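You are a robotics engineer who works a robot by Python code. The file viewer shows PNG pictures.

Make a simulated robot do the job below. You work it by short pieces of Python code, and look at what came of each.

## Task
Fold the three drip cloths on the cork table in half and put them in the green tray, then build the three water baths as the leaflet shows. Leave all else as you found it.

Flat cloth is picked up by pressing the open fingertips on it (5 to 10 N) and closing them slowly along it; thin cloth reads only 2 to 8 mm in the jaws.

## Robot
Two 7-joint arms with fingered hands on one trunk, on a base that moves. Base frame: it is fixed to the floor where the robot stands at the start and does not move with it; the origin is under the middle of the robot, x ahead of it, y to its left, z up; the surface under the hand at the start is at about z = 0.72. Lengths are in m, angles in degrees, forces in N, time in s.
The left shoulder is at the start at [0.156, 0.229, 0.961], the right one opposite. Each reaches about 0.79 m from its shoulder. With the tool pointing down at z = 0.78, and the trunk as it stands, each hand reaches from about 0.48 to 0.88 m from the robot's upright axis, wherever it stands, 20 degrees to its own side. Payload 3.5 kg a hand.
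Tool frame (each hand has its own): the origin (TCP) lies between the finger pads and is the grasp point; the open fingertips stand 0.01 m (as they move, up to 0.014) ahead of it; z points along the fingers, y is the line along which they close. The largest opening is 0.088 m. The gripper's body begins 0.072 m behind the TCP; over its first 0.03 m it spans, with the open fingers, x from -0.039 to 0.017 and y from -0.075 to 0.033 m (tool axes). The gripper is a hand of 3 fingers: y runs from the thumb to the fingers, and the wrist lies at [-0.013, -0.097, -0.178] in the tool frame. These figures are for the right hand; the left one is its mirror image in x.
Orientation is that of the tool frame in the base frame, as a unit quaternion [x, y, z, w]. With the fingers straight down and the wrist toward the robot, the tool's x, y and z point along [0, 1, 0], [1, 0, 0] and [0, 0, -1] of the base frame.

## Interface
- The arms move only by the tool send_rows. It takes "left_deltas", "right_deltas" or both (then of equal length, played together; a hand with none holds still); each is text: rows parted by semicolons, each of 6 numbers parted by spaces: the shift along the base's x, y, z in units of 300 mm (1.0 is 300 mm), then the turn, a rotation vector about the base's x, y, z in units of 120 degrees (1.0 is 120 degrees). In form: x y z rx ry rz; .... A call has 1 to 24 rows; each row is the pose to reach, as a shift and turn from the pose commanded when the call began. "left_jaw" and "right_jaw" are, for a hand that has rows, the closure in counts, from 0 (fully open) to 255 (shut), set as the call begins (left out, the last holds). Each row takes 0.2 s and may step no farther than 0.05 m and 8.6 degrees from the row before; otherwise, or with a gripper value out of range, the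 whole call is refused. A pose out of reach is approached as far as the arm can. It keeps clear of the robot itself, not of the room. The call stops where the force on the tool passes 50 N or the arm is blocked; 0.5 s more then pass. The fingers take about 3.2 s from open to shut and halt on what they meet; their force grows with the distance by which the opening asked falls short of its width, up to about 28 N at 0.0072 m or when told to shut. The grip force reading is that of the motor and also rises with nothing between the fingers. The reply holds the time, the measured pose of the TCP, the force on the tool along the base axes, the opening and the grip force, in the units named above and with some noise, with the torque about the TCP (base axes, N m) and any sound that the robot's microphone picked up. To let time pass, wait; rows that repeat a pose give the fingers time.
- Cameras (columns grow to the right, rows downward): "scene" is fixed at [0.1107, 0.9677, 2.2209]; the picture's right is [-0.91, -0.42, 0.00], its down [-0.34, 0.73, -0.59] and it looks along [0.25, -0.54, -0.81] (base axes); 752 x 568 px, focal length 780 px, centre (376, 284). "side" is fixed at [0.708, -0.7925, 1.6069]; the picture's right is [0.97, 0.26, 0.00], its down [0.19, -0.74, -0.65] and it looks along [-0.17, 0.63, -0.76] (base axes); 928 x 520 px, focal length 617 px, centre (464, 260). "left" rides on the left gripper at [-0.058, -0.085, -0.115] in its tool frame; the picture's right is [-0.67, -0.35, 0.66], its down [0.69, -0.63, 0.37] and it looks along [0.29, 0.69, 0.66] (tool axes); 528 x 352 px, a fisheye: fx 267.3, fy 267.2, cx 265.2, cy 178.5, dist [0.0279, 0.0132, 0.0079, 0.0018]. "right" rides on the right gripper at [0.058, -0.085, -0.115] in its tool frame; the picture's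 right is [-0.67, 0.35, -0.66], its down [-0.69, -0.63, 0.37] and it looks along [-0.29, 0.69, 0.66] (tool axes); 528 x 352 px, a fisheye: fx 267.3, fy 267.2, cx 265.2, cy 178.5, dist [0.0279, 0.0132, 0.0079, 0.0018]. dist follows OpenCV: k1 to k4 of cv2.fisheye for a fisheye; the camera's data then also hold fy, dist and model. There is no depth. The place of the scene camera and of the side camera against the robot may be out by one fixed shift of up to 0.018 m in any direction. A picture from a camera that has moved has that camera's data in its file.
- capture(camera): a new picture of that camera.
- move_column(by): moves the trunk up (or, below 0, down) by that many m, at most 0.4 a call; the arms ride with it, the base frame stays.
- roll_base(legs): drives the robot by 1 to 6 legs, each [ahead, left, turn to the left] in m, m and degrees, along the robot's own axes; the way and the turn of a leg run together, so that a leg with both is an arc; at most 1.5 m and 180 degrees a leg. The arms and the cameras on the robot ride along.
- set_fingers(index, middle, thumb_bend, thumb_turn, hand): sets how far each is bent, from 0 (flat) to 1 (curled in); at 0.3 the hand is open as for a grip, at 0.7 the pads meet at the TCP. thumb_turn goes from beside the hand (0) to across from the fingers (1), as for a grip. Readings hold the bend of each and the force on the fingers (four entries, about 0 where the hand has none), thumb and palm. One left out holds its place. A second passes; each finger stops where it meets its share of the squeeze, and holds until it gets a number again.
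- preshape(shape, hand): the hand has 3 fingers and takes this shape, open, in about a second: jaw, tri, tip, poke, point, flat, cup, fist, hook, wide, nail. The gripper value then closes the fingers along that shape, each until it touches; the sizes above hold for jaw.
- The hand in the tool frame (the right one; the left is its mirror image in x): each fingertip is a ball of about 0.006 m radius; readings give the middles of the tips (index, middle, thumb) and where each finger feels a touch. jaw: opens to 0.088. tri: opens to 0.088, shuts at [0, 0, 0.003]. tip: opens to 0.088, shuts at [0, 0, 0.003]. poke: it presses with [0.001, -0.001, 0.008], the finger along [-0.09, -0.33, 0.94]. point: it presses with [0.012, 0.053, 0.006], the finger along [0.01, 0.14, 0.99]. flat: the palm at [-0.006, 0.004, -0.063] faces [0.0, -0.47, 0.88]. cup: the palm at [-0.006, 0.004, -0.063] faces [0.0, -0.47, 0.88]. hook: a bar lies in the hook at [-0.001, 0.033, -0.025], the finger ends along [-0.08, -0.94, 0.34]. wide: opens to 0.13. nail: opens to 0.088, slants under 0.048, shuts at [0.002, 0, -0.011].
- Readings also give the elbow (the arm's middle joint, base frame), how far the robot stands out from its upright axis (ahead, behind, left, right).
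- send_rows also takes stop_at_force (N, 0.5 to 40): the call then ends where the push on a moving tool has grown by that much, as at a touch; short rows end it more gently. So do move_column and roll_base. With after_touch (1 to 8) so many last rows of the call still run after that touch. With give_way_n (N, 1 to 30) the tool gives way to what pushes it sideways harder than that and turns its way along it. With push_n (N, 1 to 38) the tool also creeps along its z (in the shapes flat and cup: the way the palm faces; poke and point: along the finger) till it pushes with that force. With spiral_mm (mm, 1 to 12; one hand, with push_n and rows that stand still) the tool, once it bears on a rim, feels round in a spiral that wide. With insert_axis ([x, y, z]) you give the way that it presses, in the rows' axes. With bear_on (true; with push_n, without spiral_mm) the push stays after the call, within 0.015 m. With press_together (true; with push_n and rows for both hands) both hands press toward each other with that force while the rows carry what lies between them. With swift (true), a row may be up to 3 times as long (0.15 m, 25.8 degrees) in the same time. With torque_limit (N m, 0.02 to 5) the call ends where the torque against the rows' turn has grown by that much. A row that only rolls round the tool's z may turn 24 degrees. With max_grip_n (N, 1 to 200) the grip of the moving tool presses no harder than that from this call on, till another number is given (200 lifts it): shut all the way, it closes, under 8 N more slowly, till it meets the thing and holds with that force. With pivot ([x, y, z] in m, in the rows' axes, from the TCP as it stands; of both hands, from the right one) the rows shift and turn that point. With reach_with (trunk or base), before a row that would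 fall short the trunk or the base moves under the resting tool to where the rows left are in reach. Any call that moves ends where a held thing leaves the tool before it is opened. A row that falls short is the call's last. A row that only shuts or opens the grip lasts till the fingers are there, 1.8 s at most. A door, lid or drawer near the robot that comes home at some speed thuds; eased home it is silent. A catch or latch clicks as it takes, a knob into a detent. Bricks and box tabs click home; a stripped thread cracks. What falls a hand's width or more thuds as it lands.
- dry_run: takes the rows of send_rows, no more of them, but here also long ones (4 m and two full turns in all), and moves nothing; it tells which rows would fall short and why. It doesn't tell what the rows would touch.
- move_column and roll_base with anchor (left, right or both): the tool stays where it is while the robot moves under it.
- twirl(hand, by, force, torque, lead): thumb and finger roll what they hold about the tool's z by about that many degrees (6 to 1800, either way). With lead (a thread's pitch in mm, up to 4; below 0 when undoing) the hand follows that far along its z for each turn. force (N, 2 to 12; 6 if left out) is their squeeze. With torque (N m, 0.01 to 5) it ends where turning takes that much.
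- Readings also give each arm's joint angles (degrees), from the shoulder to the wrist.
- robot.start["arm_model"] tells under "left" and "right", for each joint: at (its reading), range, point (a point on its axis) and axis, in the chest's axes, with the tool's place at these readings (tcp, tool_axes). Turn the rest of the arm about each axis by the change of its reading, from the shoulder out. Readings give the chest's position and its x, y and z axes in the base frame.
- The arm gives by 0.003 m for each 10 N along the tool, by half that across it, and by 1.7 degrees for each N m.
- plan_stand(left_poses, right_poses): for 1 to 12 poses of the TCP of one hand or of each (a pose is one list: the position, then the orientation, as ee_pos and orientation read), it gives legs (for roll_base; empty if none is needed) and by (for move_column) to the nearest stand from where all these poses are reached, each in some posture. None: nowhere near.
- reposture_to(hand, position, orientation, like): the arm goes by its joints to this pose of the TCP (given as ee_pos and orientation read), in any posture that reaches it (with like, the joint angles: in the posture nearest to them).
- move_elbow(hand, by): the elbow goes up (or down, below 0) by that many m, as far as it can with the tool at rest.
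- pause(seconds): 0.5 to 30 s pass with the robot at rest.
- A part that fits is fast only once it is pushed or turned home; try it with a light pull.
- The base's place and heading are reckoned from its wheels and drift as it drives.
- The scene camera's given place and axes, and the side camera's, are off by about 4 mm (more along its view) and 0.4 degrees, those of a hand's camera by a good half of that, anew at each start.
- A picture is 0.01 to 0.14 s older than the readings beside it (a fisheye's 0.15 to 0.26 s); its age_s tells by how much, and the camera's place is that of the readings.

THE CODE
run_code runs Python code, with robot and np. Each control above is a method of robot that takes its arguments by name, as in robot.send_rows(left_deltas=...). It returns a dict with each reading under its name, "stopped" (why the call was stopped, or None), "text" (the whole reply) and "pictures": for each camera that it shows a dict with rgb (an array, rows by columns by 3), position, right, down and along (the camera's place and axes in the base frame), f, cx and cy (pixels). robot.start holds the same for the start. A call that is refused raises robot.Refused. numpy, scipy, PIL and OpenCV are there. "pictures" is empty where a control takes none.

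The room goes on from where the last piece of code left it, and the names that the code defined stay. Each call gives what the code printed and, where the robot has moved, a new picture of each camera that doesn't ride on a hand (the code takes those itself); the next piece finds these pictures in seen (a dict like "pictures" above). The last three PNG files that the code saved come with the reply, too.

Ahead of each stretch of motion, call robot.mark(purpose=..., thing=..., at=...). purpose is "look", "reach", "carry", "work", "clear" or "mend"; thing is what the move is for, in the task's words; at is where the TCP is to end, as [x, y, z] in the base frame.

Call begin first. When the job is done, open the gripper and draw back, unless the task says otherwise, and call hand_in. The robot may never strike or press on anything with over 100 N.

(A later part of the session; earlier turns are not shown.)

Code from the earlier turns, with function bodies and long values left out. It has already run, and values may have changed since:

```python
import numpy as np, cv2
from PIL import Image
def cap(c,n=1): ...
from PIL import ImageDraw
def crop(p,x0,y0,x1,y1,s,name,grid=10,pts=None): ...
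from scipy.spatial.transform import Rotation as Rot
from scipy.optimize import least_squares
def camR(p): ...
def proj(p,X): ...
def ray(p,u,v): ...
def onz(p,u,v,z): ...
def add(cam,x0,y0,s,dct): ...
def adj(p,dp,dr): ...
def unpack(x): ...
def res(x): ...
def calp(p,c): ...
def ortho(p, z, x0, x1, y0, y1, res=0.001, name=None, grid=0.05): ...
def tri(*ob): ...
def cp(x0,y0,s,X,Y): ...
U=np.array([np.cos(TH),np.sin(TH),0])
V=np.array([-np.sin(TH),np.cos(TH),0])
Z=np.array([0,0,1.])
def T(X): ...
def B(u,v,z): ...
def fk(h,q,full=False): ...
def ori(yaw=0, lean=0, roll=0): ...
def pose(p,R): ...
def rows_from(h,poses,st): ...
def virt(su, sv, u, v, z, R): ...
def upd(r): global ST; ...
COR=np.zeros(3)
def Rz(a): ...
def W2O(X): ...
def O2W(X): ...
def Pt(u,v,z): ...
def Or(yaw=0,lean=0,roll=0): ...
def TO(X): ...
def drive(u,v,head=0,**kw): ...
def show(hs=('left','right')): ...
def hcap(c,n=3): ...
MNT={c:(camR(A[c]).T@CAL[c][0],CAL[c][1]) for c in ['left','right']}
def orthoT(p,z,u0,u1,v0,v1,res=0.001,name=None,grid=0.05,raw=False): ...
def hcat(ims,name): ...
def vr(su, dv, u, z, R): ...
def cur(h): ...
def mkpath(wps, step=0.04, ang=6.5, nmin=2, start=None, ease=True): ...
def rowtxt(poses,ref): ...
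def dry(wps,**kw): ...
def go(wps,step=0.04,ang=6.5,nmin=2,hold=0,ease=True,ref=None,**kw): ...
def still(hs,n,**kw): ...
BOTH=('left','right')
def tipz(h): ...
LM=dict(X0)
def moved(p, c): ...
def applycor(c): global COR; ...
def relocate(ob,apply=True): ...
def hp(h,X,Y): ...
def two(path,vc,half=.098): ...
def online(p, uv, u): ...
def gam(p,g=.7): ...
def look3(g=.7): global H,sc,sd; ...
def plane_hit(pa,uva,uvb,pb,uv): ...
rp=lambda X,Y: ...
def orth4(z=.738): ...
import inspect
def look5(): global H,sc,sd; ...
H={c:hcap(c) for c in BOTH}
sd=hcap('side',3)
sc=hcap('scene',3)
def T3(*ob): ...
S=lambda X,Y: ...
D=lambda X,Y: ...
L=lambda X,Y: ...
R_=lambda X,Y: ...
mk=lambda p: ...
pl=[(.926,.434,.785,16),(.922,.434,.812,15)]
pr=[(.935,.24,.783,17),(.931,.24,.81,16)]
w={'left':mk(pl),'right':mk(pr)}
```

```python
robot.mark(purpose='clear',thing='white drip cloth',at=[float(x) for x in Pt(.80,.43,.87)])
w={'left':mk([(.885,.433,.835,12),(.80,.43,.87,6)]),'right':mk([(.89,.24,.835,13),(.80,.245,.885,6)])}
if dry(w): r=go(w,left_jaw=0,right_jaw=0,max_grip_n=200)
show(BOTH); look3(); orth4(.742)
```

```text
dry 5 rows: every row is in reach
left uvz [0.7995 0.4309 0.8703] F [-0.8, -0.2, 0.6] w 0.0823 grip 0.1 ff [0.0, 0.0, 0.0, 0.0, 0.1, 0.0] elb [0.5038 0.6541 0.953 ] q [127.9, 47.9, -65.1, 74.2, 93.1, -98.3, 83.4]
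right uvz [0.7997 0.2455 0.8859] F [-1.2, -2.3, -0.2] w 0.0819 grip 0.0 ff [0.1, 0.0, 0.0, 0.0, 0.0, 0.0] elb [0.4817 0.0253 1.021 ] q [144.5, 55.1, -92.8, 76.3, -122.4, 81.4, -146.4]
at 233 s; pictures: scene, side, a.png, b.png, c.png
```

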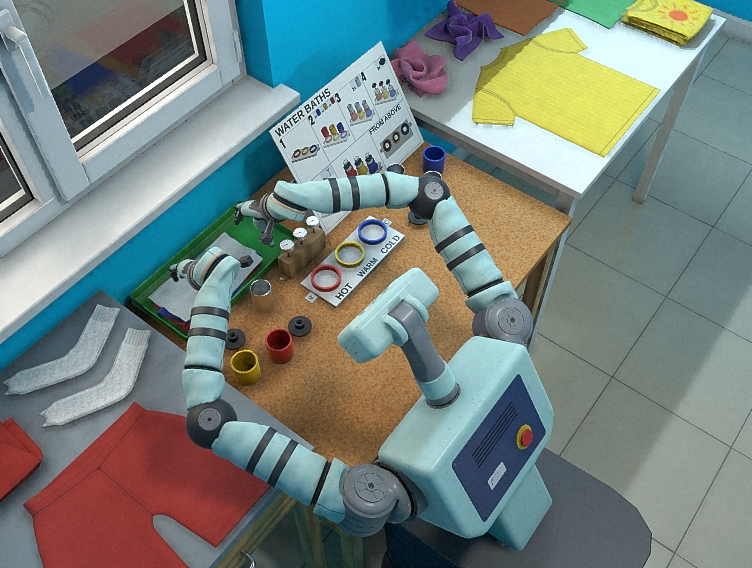

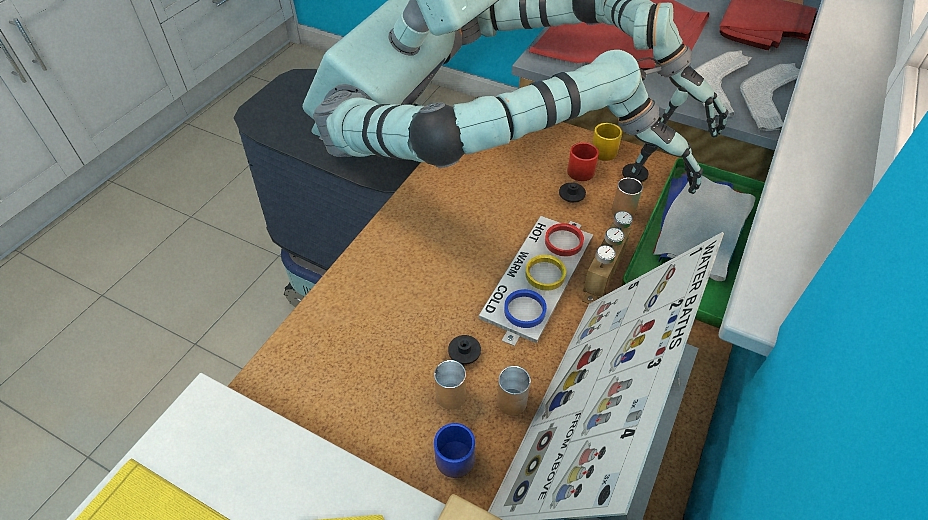

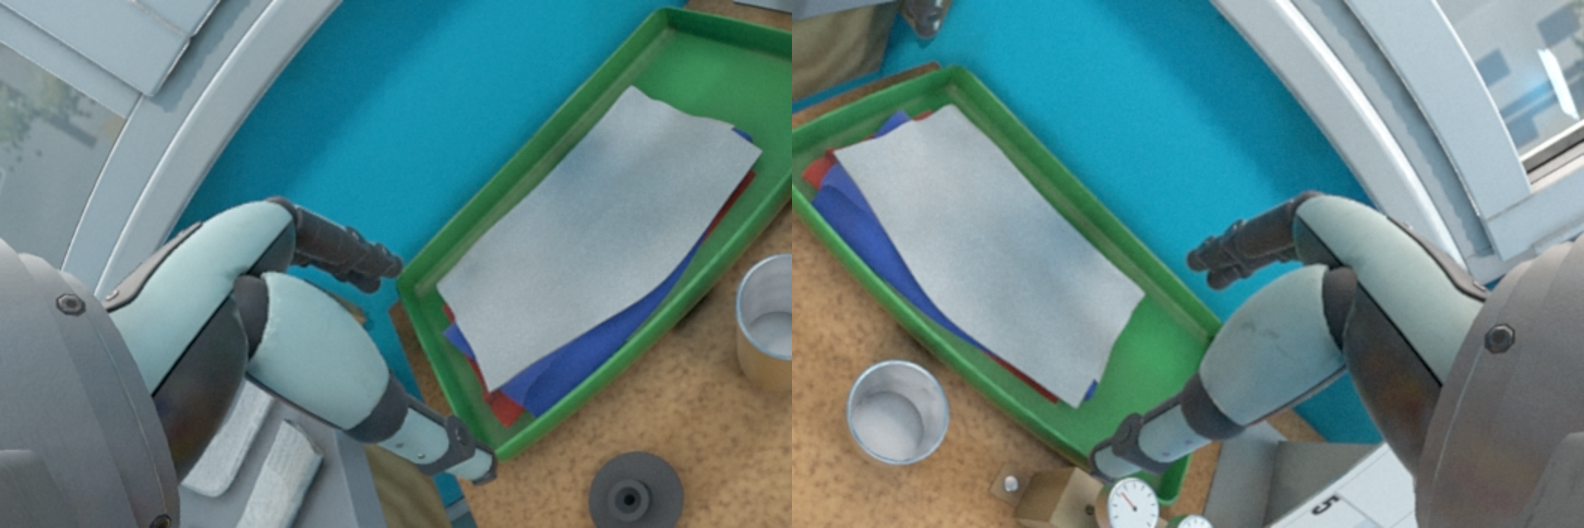

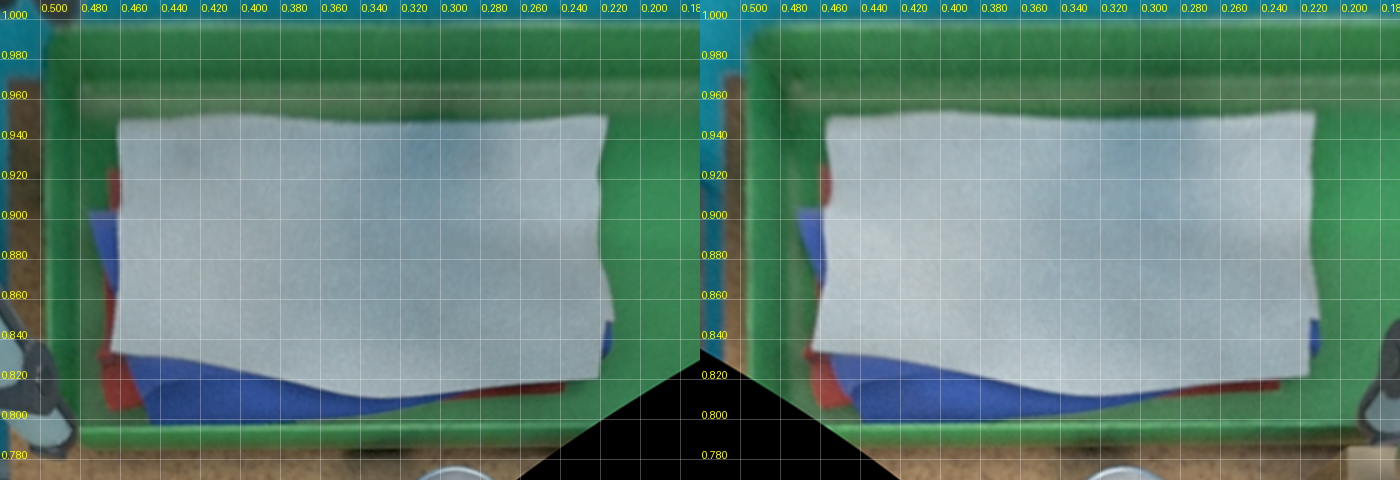

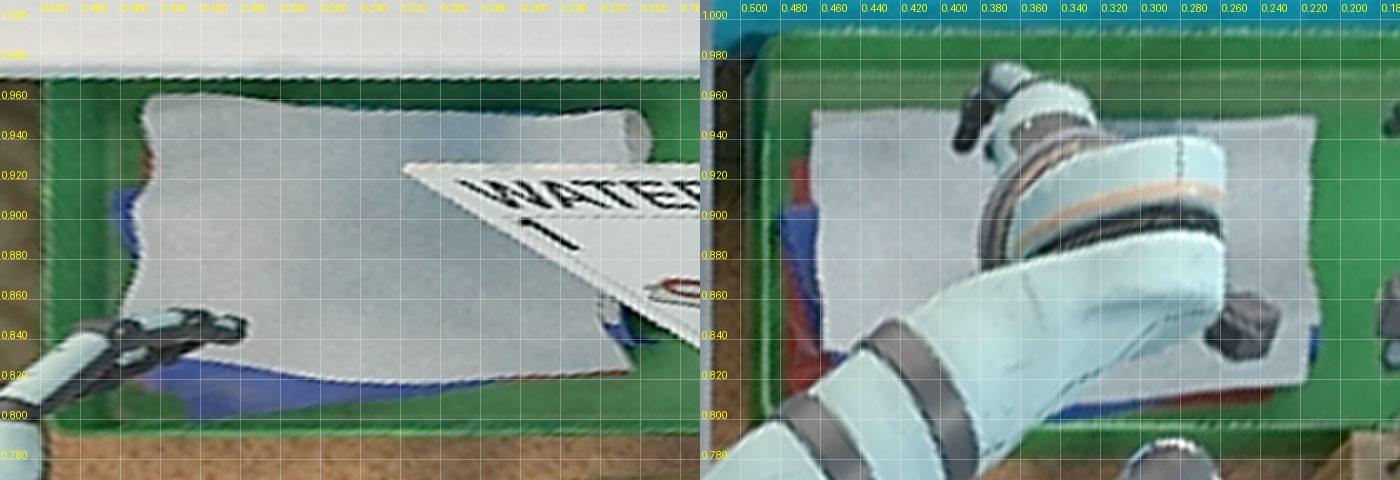

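```python
sd=hcap('side',10)
# rectify leaflet
P00=B(.908,.055,.983); P01=B(.908,-.364,.983); P10=B(.755,.055,.72)
W,Hh=1400,1010
xx,yy=np.meshgrid(np.linspace(-.02,1.02,W),np.linspace(-.02,1.02,Hh))
X=P00+xx.ravel()[:,None]*(P01-P00)+yy.ravel()[:,None]*(P10-P00)
uv=proj(sd,X).astype(np.float32)
Image.fromarray(cv2.remap(sd['rgb'],uv[:,0].reshape(Hh,W),uv[:,1].reshape(Hh,W),cv2.INTER_CUBIC)).save('a.png')
crop(sd,420,320,550,490,6,'b.png'); crop(sd,540,110,670,310,5,'c.png')
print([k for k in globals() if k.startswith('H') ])
print({k:T(v) for k,v in LM.items()})
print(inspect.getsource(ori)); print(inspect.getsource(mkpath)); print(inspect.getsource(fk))
print(robot.start['arm_model']['left'])
```

```text
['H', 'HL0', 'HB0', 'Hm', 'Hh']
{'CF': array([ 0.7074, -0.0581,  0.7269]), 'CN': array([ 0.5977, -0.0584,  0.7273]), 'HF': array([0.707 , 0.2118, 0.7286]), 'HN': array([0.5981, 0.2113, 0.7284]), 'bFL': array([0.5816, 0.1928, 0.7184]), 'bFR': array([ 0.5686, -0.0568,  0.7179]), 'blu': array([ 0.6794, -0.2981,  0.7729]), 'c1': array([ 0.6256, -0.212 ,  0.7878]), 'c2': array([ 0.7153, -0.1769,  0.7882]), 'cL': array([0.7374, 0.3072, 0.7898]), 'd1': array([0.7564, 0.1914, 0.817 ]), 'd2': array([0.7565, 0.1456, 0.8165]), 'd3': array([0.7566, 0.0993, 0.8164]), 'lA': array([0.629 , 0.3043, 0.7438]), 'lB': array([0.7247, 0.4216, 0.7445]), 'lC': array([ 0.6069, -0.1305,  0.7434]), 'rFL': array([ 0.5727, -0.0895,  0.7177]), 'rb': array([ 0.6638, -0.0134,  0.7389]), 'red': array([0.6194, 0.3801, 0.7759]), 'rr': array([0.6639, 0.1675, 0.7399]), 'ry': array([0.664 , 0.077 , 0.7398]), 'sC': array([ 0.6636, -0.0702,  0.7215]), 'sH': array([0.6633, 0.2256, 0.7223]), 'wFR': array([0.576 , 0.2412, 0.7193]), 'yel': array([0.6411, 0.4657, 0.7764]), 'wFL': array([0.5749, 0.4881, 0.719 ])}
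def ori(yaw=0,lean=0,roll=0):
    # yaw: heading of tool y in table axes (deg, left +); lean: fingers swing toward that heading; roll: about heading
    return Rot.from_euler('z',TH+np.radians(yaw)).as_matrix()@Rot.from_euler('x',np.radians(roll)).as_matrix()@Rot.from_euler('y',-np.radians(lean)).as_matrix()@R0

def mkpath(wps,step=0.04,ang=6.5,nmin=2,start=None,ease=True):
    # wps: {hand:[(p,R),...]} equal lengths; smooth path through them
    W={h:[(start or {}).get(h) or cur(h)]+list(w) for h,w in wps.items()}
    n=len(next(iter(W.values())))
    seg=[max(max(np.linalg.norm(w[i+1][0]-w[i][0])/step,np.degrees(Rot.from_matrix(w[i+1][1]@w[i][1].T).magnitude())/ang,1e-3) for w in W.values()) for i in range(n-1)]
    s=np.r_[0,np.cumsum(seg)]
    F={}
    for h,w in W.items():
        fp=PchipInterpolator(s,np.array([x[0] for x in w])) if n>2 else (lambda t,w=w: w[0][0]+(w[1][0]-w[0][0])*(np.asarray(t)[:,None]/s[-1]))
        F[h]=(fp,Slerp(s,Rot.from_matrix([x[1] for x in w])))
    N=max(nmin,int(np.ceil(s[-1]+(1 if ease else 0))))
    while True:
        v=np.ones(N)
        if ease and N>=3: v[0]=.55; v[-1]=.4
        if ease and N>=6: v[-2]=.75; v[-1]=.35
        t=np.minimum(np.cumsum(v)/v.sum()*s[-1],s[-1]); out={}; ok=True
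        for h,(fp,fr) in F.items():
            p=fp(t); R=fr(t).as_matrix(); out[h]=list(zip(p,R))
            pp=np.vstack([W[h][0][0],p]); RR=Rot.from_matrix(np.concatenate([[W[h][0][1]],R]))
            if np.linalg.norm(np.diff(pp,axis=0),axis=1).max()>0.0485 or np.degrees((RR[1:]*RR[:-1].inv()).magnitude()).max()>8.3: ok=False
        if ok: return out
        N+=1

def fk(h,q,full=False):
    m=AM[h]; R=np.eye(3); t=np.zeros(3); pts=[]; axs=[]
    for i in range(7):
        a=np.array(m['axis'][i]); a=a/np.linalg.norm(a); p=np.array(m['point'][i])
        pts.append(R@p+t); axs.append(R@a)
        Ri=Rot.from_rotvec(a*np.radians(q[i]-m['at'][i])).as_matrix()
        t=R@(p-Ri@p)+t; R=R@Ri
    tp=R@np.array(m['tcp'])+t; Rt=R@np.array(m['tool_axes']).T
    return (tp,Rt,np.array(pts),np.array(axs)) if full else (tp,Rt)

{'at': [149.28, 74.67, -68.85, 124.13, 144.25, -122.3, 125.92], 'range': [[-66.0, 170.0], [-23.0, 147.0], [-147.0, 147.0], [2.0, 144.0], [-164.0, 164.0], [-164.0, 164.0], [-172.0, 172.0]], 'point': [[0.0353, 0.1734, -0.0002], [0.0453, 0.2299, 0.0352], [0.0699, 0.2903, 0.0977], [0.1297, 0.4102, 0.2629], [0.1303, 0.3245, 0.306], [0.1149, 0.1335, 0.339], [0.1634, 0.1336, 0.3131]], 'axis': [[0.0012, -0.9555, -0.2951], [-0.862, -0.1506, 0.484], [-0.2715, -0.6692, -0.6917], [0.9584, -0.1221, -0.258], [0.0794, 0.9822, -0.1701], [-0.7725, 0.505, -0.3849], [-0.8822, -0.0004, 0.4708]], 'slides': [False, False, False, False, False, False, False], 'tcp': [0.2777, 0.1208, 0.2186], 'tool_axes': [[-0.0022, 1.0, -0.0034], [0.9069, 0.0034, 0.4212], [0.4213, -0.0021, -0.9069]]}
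at 236 s; pictures: a.png, b.png, c.png
```

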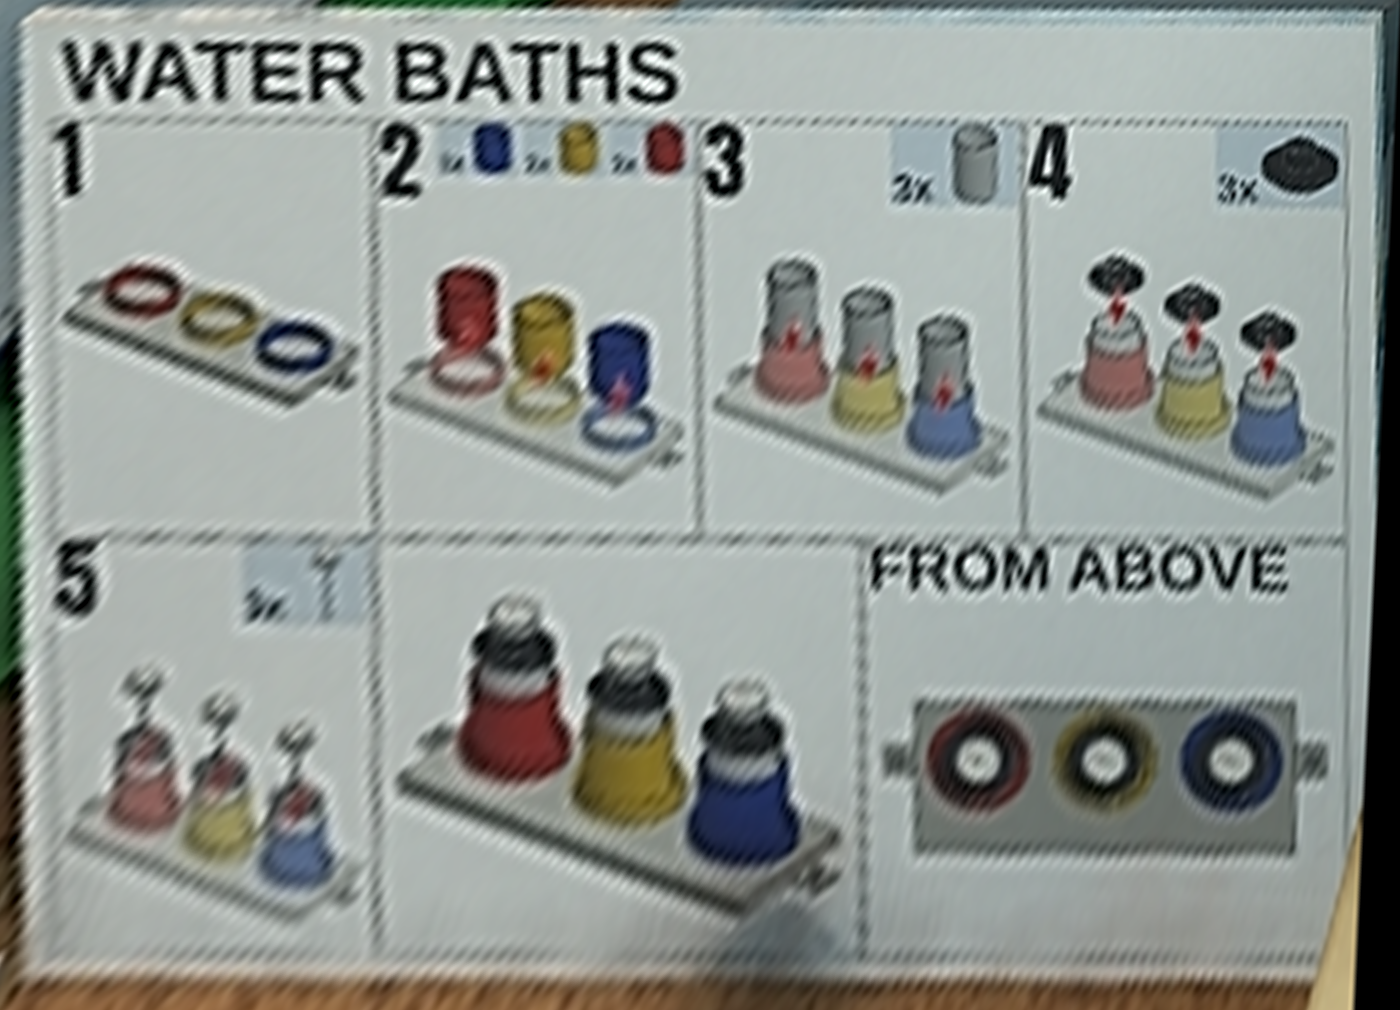

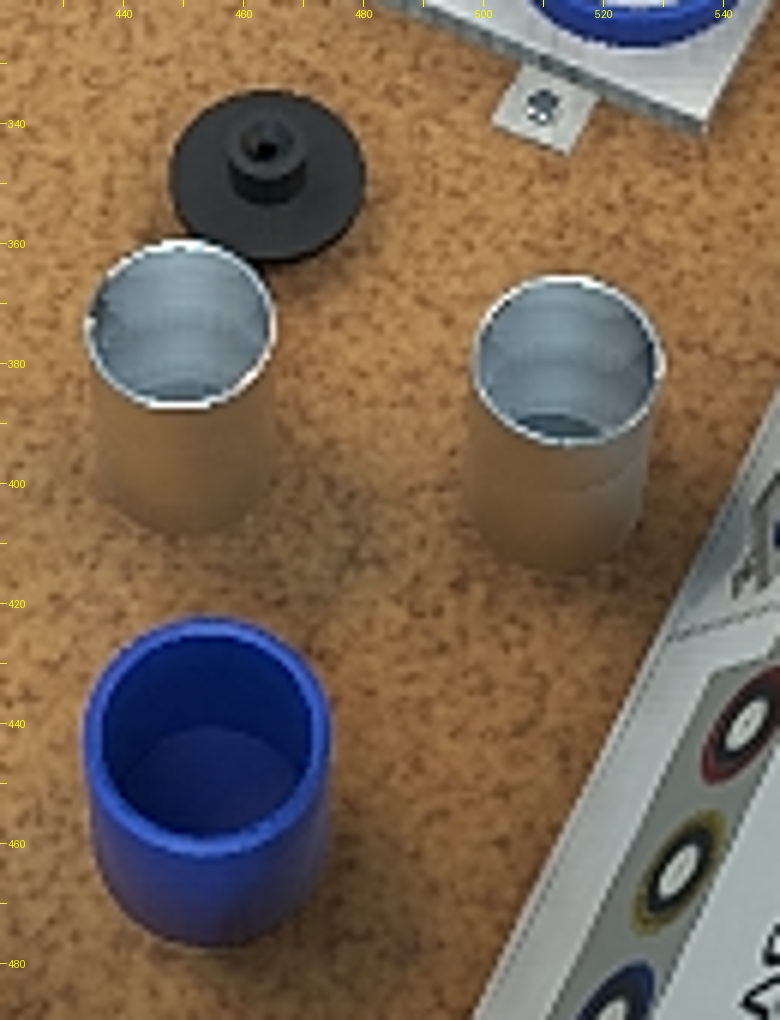

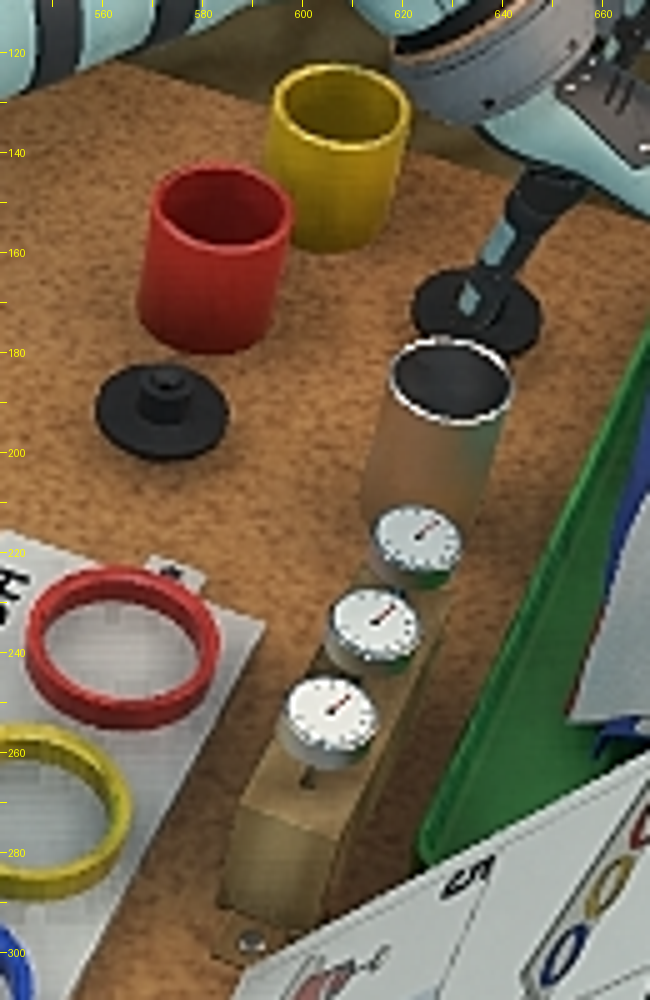

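```python
robot.mark(purpose='reach',thing='red sleeve',at=[float(x) for x in Pt(.595,.385,.85)])
w={'left':[(Pt(.70,.41,.868),Or(0,3)),(Pt(.595,.385,.85),Or(0,0))],
   'right':[(Pt(.725,.14,.885),Or(0,3)),(Pt(.68,-.025,.86),Or(0,0))]}
if dry(w):
    r=go(w)
    show(BOTH)
    if not r.get('stopped'): r=drive(0.0,.075,anchor='left')
show(BOTH)
def lookh(g=.8,n=3):
    global H
    H={c:hcap(c,n) for c in BOTH}
    hcat([Image.fromarray(gam(H[c],g)['rgb']).resize((792,528),Image.BICUBIC) for c in BOTH],'a.png')
lookh()
```

```text
dry 9 rows: every row is in reach
left uvz [0.5951 0.3838 0.8503] F [0.7, -0.6, -0.6] w 0.0823 grip 0.1 ff [0.0, 0.1, 0.0, 0.1, 0.0, 0.0] elb [0.4743 0.6838 1.007 ] q [139.2, 56.5, -73.9, 116.8, 116.5, -113.7, 127.4]
right uvz [ 0.6795 -0.0259  0.8598] F [-0.5, 1.1, -0.6] w 0.0819 grip 0.1 ff [0.0, 0.0, 0.1, 0.0, 0.1, 0.0] elb [ 0.3224 -0.1558  0.977 ] q [141.9, 102.8, -92.9, 102.3, -113.4, 81.9, -171.1]
stand [-0.0001  0.0758] 0.01
left uvz [0.5939 0.3812 0.85  ] F [-0.2, 0.3, 0.1] w 0.0823 grip 0.2 ff [0.0, 0.1, 0.0, 0.0, 0.1, 0.0] elb [0.2827 0.5819 0.962 ] q [115.9, 103.0, -60.5, 118.6, 113.1, -90.3, 74.3]
right uvz [ 0.641  -0.3024  0.8597] F [-1.5, 0.0, 1.2] w 0.0819 grip 0.1 ff [0.0, 0.0, 0.0, 0.1, 0.0, 0.0] elb [ 0.2825 -0.4281  0.977 ] q [141.8, 102.6, -92.9, 102.2, -113.4, 81.8, -170.9]
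at 245 s; pictures: scene, side, a.png
```

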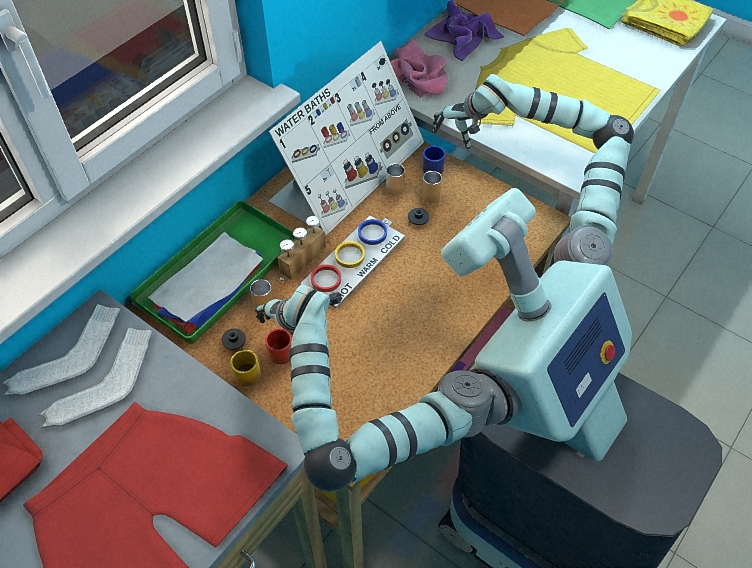

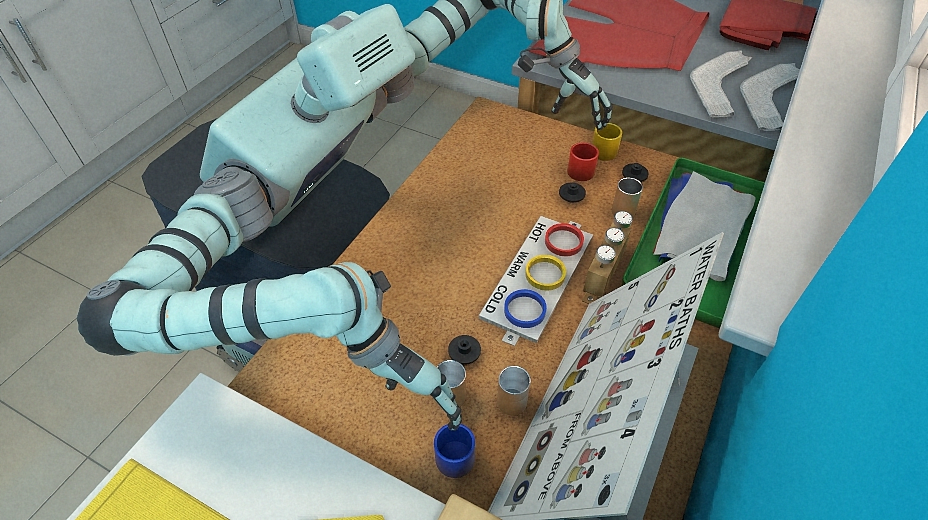

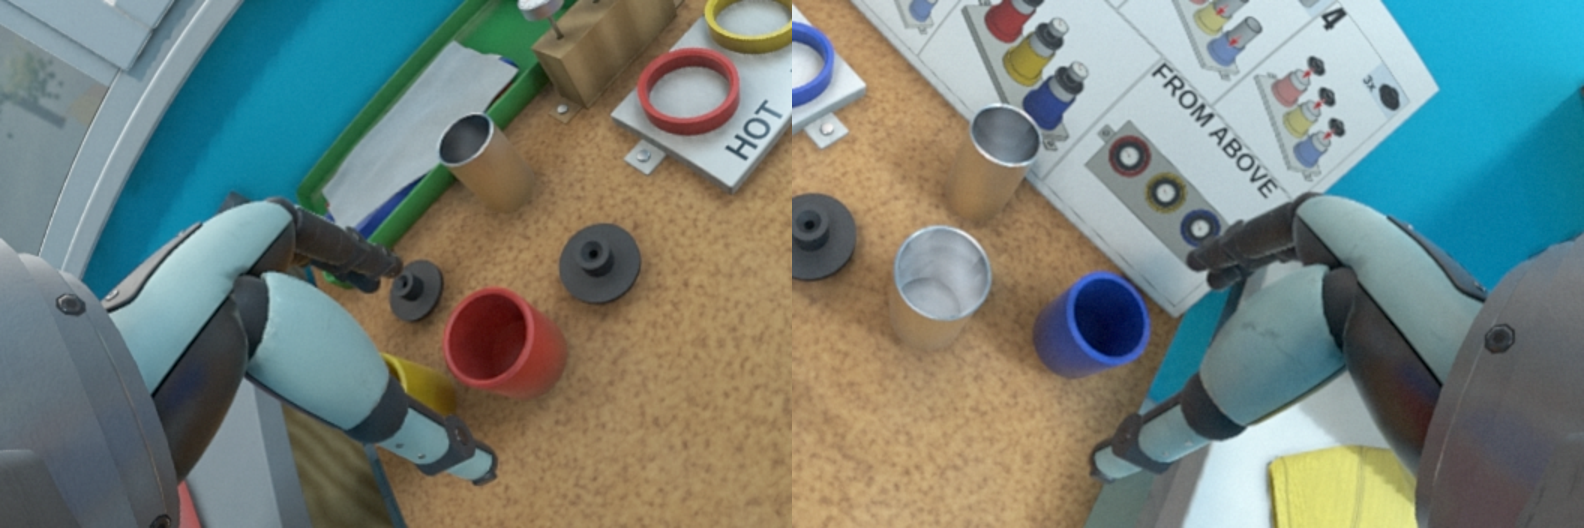

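```python
ob=[(H['left'],k,hp('left',*xy)) for k,xy in dict(red=(488,337),cL=(466,139),lA=(592,253),rr=(688,84),sH=(645,156),HF=(612,116),HN=(731,188),lB=(404,286)).items()]
ob+=[(H['right'],k,hp('right',*xy)) for k,xy in dict(blu=(1108,317),c1=(943,273),c2=(1004,134),lC=(807,226),sC=(827,129),CF=(866,87)).items()]
relocate(ob)
lookh(n=5); show(BOTH)
from scipy.ndimage import map_coordinates, gaussian_filter1d
def fitc(p,u,v,z,r,band=.002,arcs=None,feat=None,sign=0,fixr=False,it=2,n=120,sig=None):
    img=p['rgb'].astype(float)
    ch=[feat(img)] if feat else [img[...,i] for i in range(3)]
    c=np.array([u,v,r],float)
    th=np.arange(n)*2*np.pi/n
    if arcs is not None:
        d=np.degrees(th); m=np.zeros(n,bool)
        for a,b in arcs: m|=((d-a)%360)<=((b-a)%360)
        th=th[m]
    for k in range(it):
        bb=band if k==0 else min(band,.0013)
        rs=np.arange(-bb-.0006,bb+.00061,.0001)
        RR,TT=np.meshgrid(c[2]+rs,th)
        uu=c[0]+RR*np.cos(TT); vv=c[1]+RR*np.sin(TT)
        uv=proj(p,uu.ravel()[:,None]*U+vv.ravel()[:,None]*V+z*Z)
        inside=((uv[:,0]>1)&(uv[:,0]<img.shape[1]-2)&(uv[:,1]>1)&(uv[:,1]<img.shape[0]-2)).reshape(RR.shape).all(1)
        pr=[map_coordinates(x,[uv[:,1],uv[:,0]],order=3,mode='nearest').reshape(RR.shape) for x in ch]
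        g=[gaussian_filter1d(x,sig or 2.5,axis=1,order=1) for x in pr]
        if sign==2: G=gaussian_filter1d(pr[0],2,axis=1); G=G-G.min(1,keepdims=True)
        else: G=sign*g[0] if sign else np.sqrt(sum(x*x for x in g))
        G=G[:,6:-6]; j=G.argmax(1); ok=inside&(j>0)&(j<G.shape[1]-1); st=G.max(1); ok&=st>.25*np.median(st[ok])
        rr=c[2]+rs[6:-6][j]; pts=np.c_[c[0]+rr*np.cos(th),c[1]+rr*np.sin(th)][ok]
        f=lambda x: np.hypot(pts[:,0]-x[0],pts[:,1]-x[1])-(r if fixr else x[2])
        s=least_squares(f,c,loss='cauchy',f_scale=.0002,x_scale=.001); c=s.x.copy()
        if fixr: c[2]=r
    e=np.abs(s.fun); return dict(u=c[0],v=c[1],r=c[2],z=z,inl=int((e<.0004).sum()),n=len(th),pts=pts,p=p)
def ovl(f,half=None,res=None,extra=(),g=.7):
    half=half or f['r']*1.45; res=res or half/190
    I=orthoT(gam(f['p'],g),f['z'],f['u']-half,f['u']+half,f['v']-half,f['v']+half,res,grid=.01); d=ImageDraw.Draw(I)
    for ff,col in [(f,(255,0,255))]+[(e,(0,255,0)) for e in extra]:
        for a in np.arange(0,360,10):
            X=(f['v']+half-ff['v']-ff['r']*np.sin(np.radians(a)))/res; Y=(f['u']+half-ff['u']-ff['r']*np.cos(np.radians(a)))/res
            d.ellipse([X-1,Y-1,X+1,Y+1],fill=col)
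    return I
def pf(name,f): print(name,'u %.4f v %.4f z %.4f D %.4f inl %d/%d'%(f['u'],f['v'],f['z'],2*f['r'],f['inl'],f['n']))
ims=[]
for nm,h,k,r in [('red','left','red',.030),('rr','left','rr',.038),('blu','right','blu',.030),('c1','right','c1',.025)]:
    u,v,z=T(LM[k]); ims.append(orthoT(gam(H[h],.7),z,u-.045,u+.045,v-.045,v+.045,.00023,grid=.01))
hcat(ims,'b.png')
```

```text
shift [-0.     0.002] deg -0.74 res [-0.1 -0.1 -1.2  0.3  0.8  0.3 -0.   1.9 -0.6  1.3 -0.9 -0.4  0.7 -0.9
 -0.2 -0.4 -0.3  0.1 -0.4 -0.1  0.9  1.2  1.3 -0.5 -0.7  1.1  0.1  0.5]
left uvz [0.5962 0.3839 0.85  ] F [-0.2, 0.3, 0.1] w 0.0823 grip 0.2 ff [0.0, 0.1, 0.0, 0.0, 0.1, 0.0] elb [0.2876 0.5886 0.962 ] q [115.9, 103.0, -60.5, 118.6, 113.1, -90.3, 74.3]
right uvz [ 0.6345 -0.3002  0.8597] F [-1.5, 0.0, 1.2] w 0.0819 grip 0.1 ff [0.0, 0.0, 0.0, 0.1, 0.0, 0.0] elb [ 0.2744 -0.4213  0.977 ] q [141.8, 102.6, -92.9, 102.2, -113.4, 81.8, -170.9]
at 248 s; pictures: a.png, b.png
```

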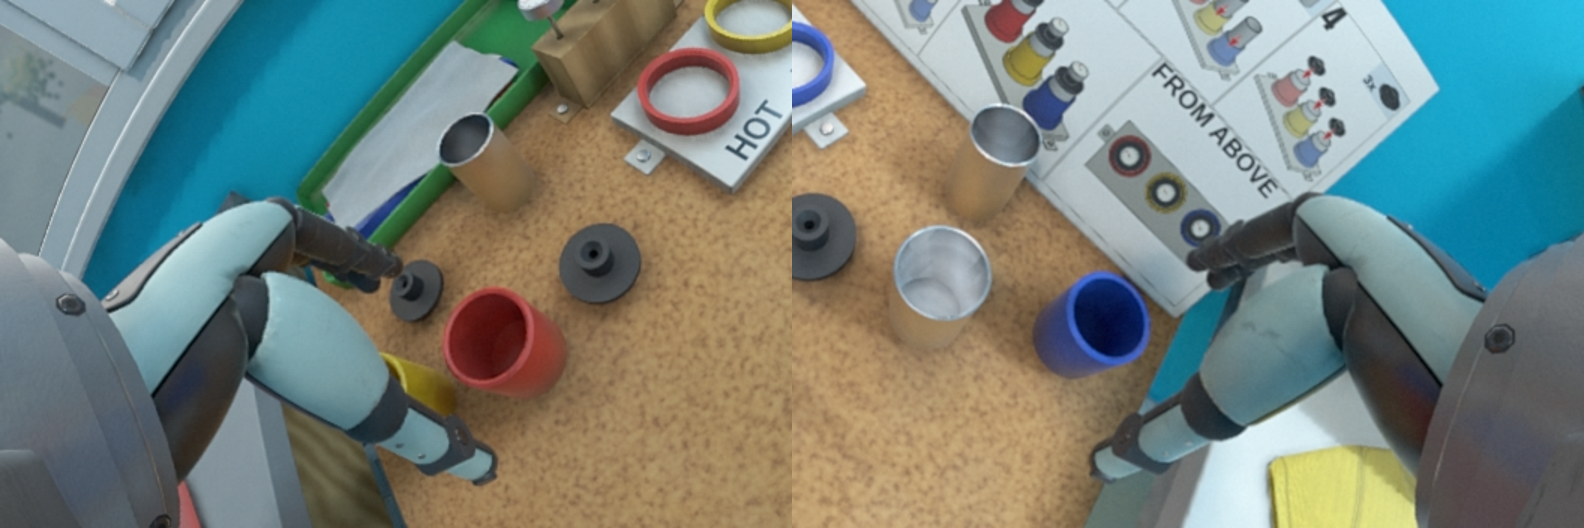

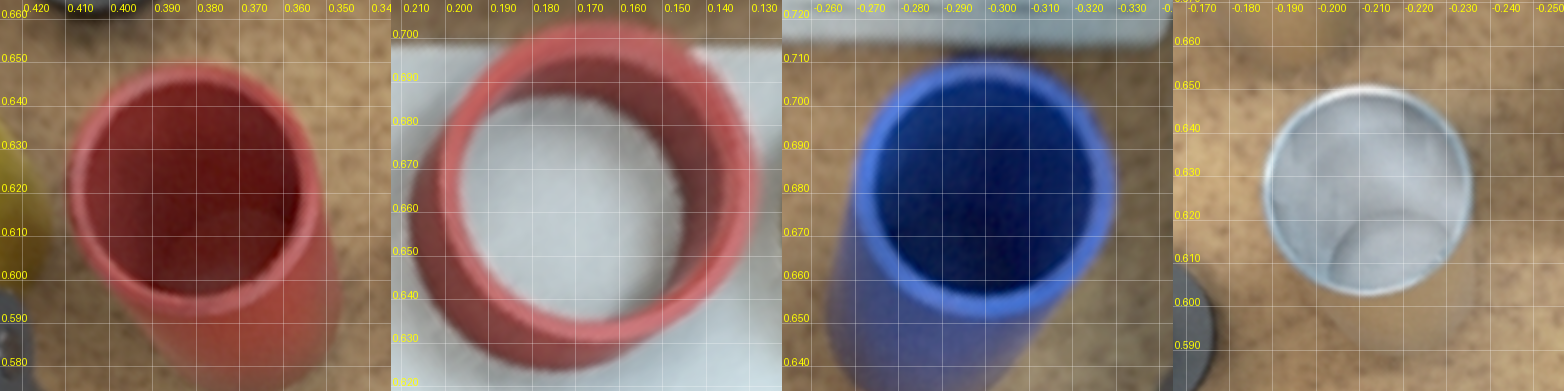

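```python
print(MNT, COR)
F={}
F['red']=fitc(H['left'],.621,.3805,.7745,.025)
F['redo']=fitc(H['left'],.621,.3805,.7745,.0295,arcs=[(-70,110)])
F['blu']=fitc(H['right'],.681,-.2995,.7745,.025)
F['bluo']=fitc(H['right'],.681,-.2995,.7745,.0295,arcs=[(-110,70)])
F['c1']=fitc(H['right'],.627,-.212,.7885,.024,band=.001)
F['c2']=fitc(H['right'],.716,-.177,.7885,.024,band=.0015)
F['cL']=fitc(H['left'],.738,.307,.7885,.024,band=.002)
F['rr']=fitc(H['left'],.6665,.1655,.7398,.0315,band=.0015)
for k,f in F.items(): pf(k,f)
hcat([ovl(F['red'],extra=[F['redo']]),ovl(F['blu'],extra=[F['bluo']]),ovl(F['c1']),ovl(F['rr'])],'b.png')
```

```text
{'left': (array([-1.27557958e-05,  9.02330757e-04, -6.69201872e-04]), array([-8.09978850e-04, -3.25038524e-05,  1.04585082e-03])), 'right': (array([ 0.00090452, -0.00026683,  0.00068991]), array([1.79812723e-05, 1.34479073e-03, 2.00483944e-03]))} [ 0.00737471 -0.00018418  0.03508916]
red u 0.6217 v 0.3812 z 0.7745 D 0.0503 inl 115/120
redo u 0.6221 v 0.3807 z 0.7745 D 0.0568 inl 45/60
blu u 0.6802 v -0.2991 z 0.7745 D 0.0500 inl 119/120
bluo u 0.6790 v -0.2987 z 0.7745 D 0.0604 inl 45/60
c1 u 0.6265 v -0.2119 z 0.7885 D 0.0480 inl 115/120
c2 u 0.7160 v -0.1767 z 0.7885 D 0.0457 inl 75/120
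cL u 0.7386 v 0.3065 z 0.7885 D 0.0459 inl 54/120
rr u 0.6657 v 0.1663 z 0.7398 D 0.0607 inl 94/120
at 248 s; pictures: b.png
```

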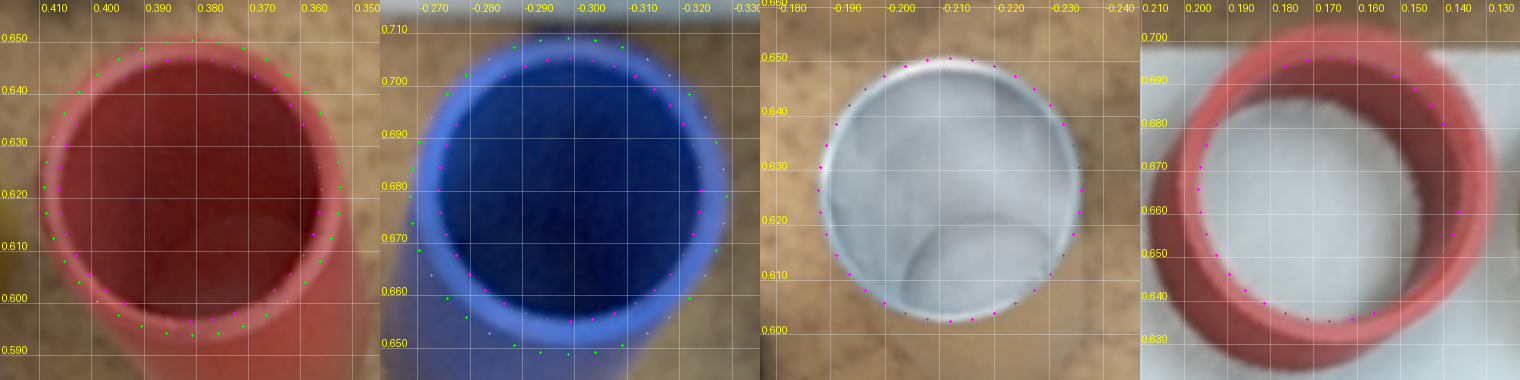

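```python
def cap(c,n=1):
    ps=[robot.capture(camera=c)['pictures'][c] for i in range(n)]
    p=dict(ps[-1]); p['rgb']=np.clip(np.mean([q['rgb'].astype(float) for q in ps],0)+.5,0,255).astype(np.uint8); p['name']=c
    if c in ('left','right') and n>1:
        P=np.array([q['position'] for q in ps],float); p['position']=P.mean(0); p['sd']=P.std(0)
        R=Rot.from_matrix([np.array([q['right'],q['down'],q['along']],float).T for q in ps]).mean().as_matrix()
        p['right'],p['down'],p['along']=R.T
    return p
robot.mark(purpose='reach',thing='red and blue sleeves',at=[float(x) for x in Pt(.6213,.380,.7645)])
w={'left':[(Pt(.619,.3802,.81),Or(0,0)),(Pt(.6213,.380,.7645),Or(0,0))],
   'right':[(Pt(.677,-.298,.81),Or(-12,0)),(Pt(.680,-.2979,.7645),Or(-15,0))]}
if dry(w):
    r=go(w,step=.03); show(BOTH)
    if not r.get('stopped'):
        r=still(BOTH,1,left_jaw=255,right_jaw=255,max_grip_n=10)
show(BOTH); print(tipz('left'),tipz('right')); lookh(n=4); print(H['left']['sd']); print(r['text'])
```

```text
dry 4 rows: every row is in reach
left uvz [0.6212 0.3801 0.7642] F [-0.2, -0.8, 0.0] w 0.0823 grip 0.0 ff [0.0, 0.0, 0.0, 0.0, 0.0, 0.0] elb [0.3062 0.587  0.941 ] q [104.9, 99.4, -64.2, 119.7, 96.4, -77.3, 76.1]
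right uvz [ 0.6801 -0.2979  0.7642] F [0.8, -0.9, -0.2] w 0.0819 grip 0.1 ff [0.0, 0.0, 0.1, 0.1, 0.0, 0.1] elb [ 0.3185 -0.4069  0.964 ] q [129.4, 94.3, -95.9, 100.2, -124.3, 71.5, -144.8]
left uvz [0.6213 0.38   0.7641] F [-0.4, -0.6, 0.1] w 0.0059 grip 0.1 ff [0.0, 0.0, 0.0, 0.0, 0.0, 0.0] elb [0.3062 0.587  0.941 ] q [104.9, 99.4, -64.2, 119.7, 96.4, -77.3, 76.1]
right uvz [ 0.6804 -0.2986  0.7644] F [0.5, -0.3, 0.2] w 0.0522 grip 10.4 ff [5.0, 3.9, 0.0, 0.0, 8.9, 0.1] elb [ 0.3185 -0.4069  0.963 ] q [129.4, 94.3, -95.9, 100.1, -124.2, 71.5, -145.0]
[[0.6501 0.3748 0.761 ]
 [0.6245 0.3882 0.7601]
 [0.6174 0.3797 0.7609]] [[ 0.712  -0.3018  0.7604]
 [ 0.7077 -0.3158  0.7613]
 [ 0.6492 -0.2905  0.7615]]
[0. 0. 0.]
time: 255.6
left_ee_pos: [0.6883, 0.2582, 0.7641]
left_orientation: [0.771, 0.637, -0.002, 0.0]
left_wrist_force: [-0.4, -0.6, 0.1]
left_mean force: [-0.34, -0.54, 0.05]
left_torque: [-0.06, -0.04, 0.06]
left_width: 0.0059
left_gripper_force: 0.1
left_shape: jaw
left_bend: [0.49, 0.71, 0.72, 1.0]
left_finger forces: [0.0, 0.0, 0.0, 0.0, 0.0, 0.0]
left_fingertips: [[-0.0051, 0.0288, 0.003], [0.0082, 0.0032, 0.004], [-0.0003, -0.0039, 0.0032]]
left_joint angles: [104.9, 99.4, -64.2, 119.7, 96.4, -77.3, 76.1]
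left_elbow: [0.417, 0.52, 0.941]
right_ee_pos: [0.6207, -0.4196, 0.7644]
right_orientation: [0.847, 0.532, -0.001, 0.0]
right_wrist_force: [0.5, -0.3, 0.2]
right_mean force: [0.58, -0.27, 0.12]
right_torque: [0.17, 0.15, -0.03]
right_width: 0.0522
right_gripper_force: 10.4
right_shape: jaw
right_bend: [0.46, 0.46, 0.47, 0.99]
right_finger forces: [5.0, 3.9, 0.0, 0.0, 8.9, 0.1]
right_fingertips: [[0.0051, 0.0314, 0.004], [-0.0095, 0.0309, 0.0031], [-0.0003, -0.0322, 0.0029]]
right_touch: [[0.0036, 0.0284, 0.0039], [-0.0091, 0.028, 0.0032], [-0.0003, -0.0274, 0.0027]]
right_joint angles: [129.4, 94.3, -95.9, 100.1, -124.2, 71.5, -145.0]
right_elbow: [0.245, -0.459, 0.963]
left joints allow a turn about the tool's z of: [100.0, -70.0]
right joints allow a turn about the tool's z of: [140.0, -20.0]
trunk travel left (down, up): [0.001, 0.456]
robot x, y, heading: [0.0218, 0.085, -11.4]
stands out: [0.74, 0.26, 0.58, 0.56]
chest position: [0.1504, 0.0576, 0.8819]
chest axes: [[0.8374, -0.1694, -0.5197], [0.1984, 0.9801, 0.0001], [0.5093, -0.1032, 0.8544]]
at 256 s; pictures: scene, side, a.png
```

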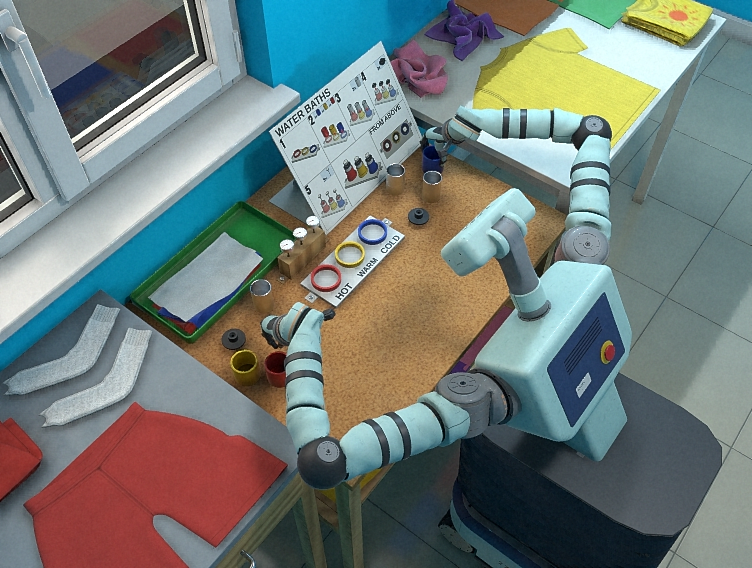

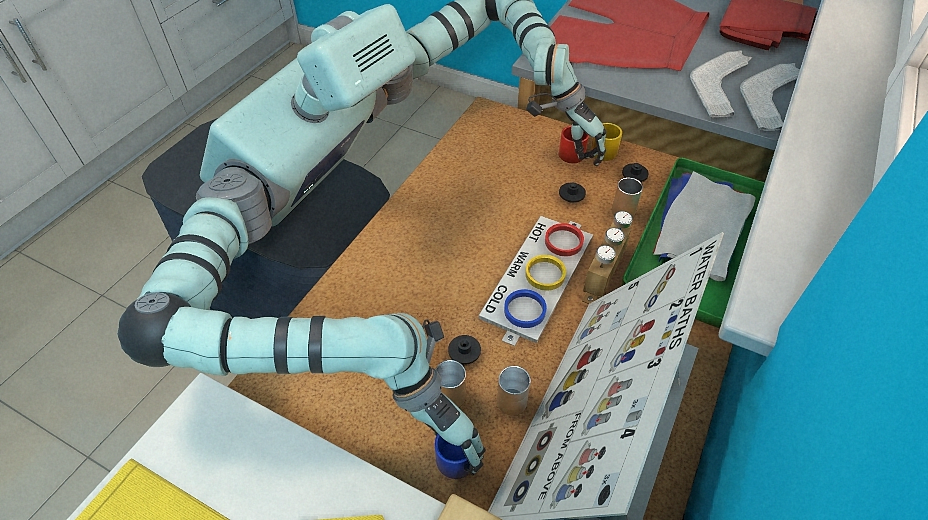

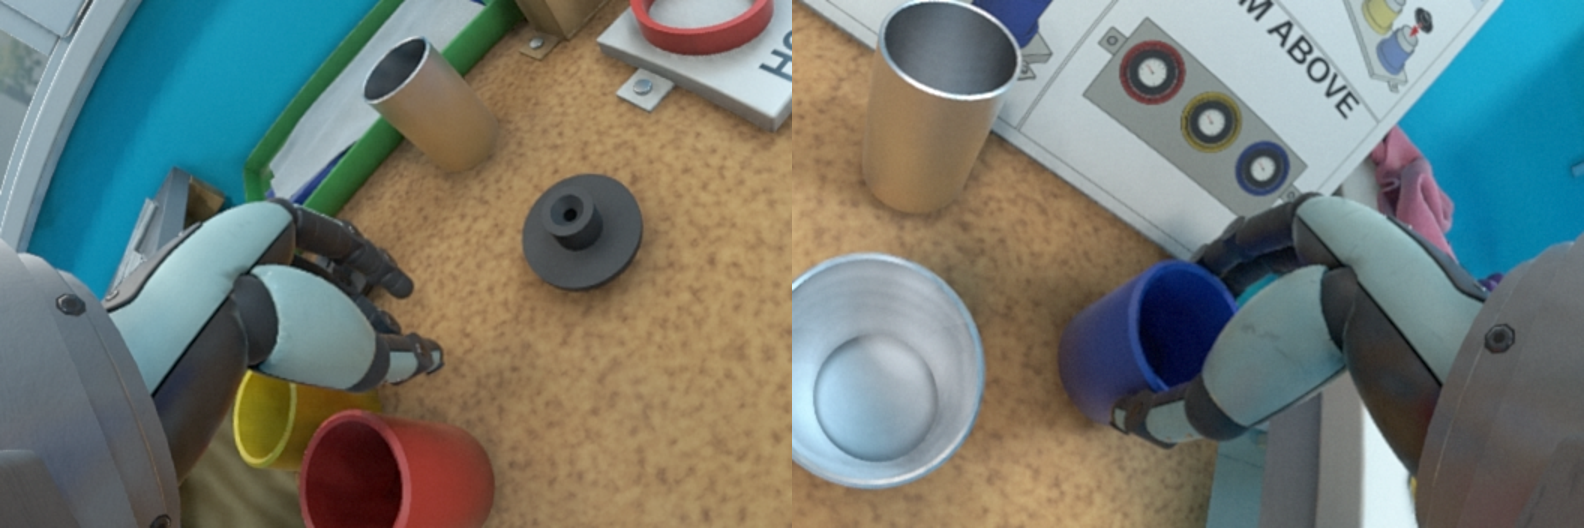

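```python
sd=hcap('side',6); sc=hcap('scene',6)
hcat([orthoT(gam(p,.7),.7745,.52,.70,.34,.52,.0004,grid=.02) for p in (H['left'],sd,sc)],'b.png')
hcat([crop(sd,535,95,645,185,7,'t1.png'),crop(sd,420,380,510,490,6,'t2.png')],'c.png')
print(robot.start['text'][:100]); 
```

```text
time: 0.0
left_ee_pos: [0.4479, 0.1199, 1.0269]
left_orientation: [0.706, 0.708, -0.001, 0.0]
left_w
at 256 s; pictures: t1.png, t2.png, c.png
```

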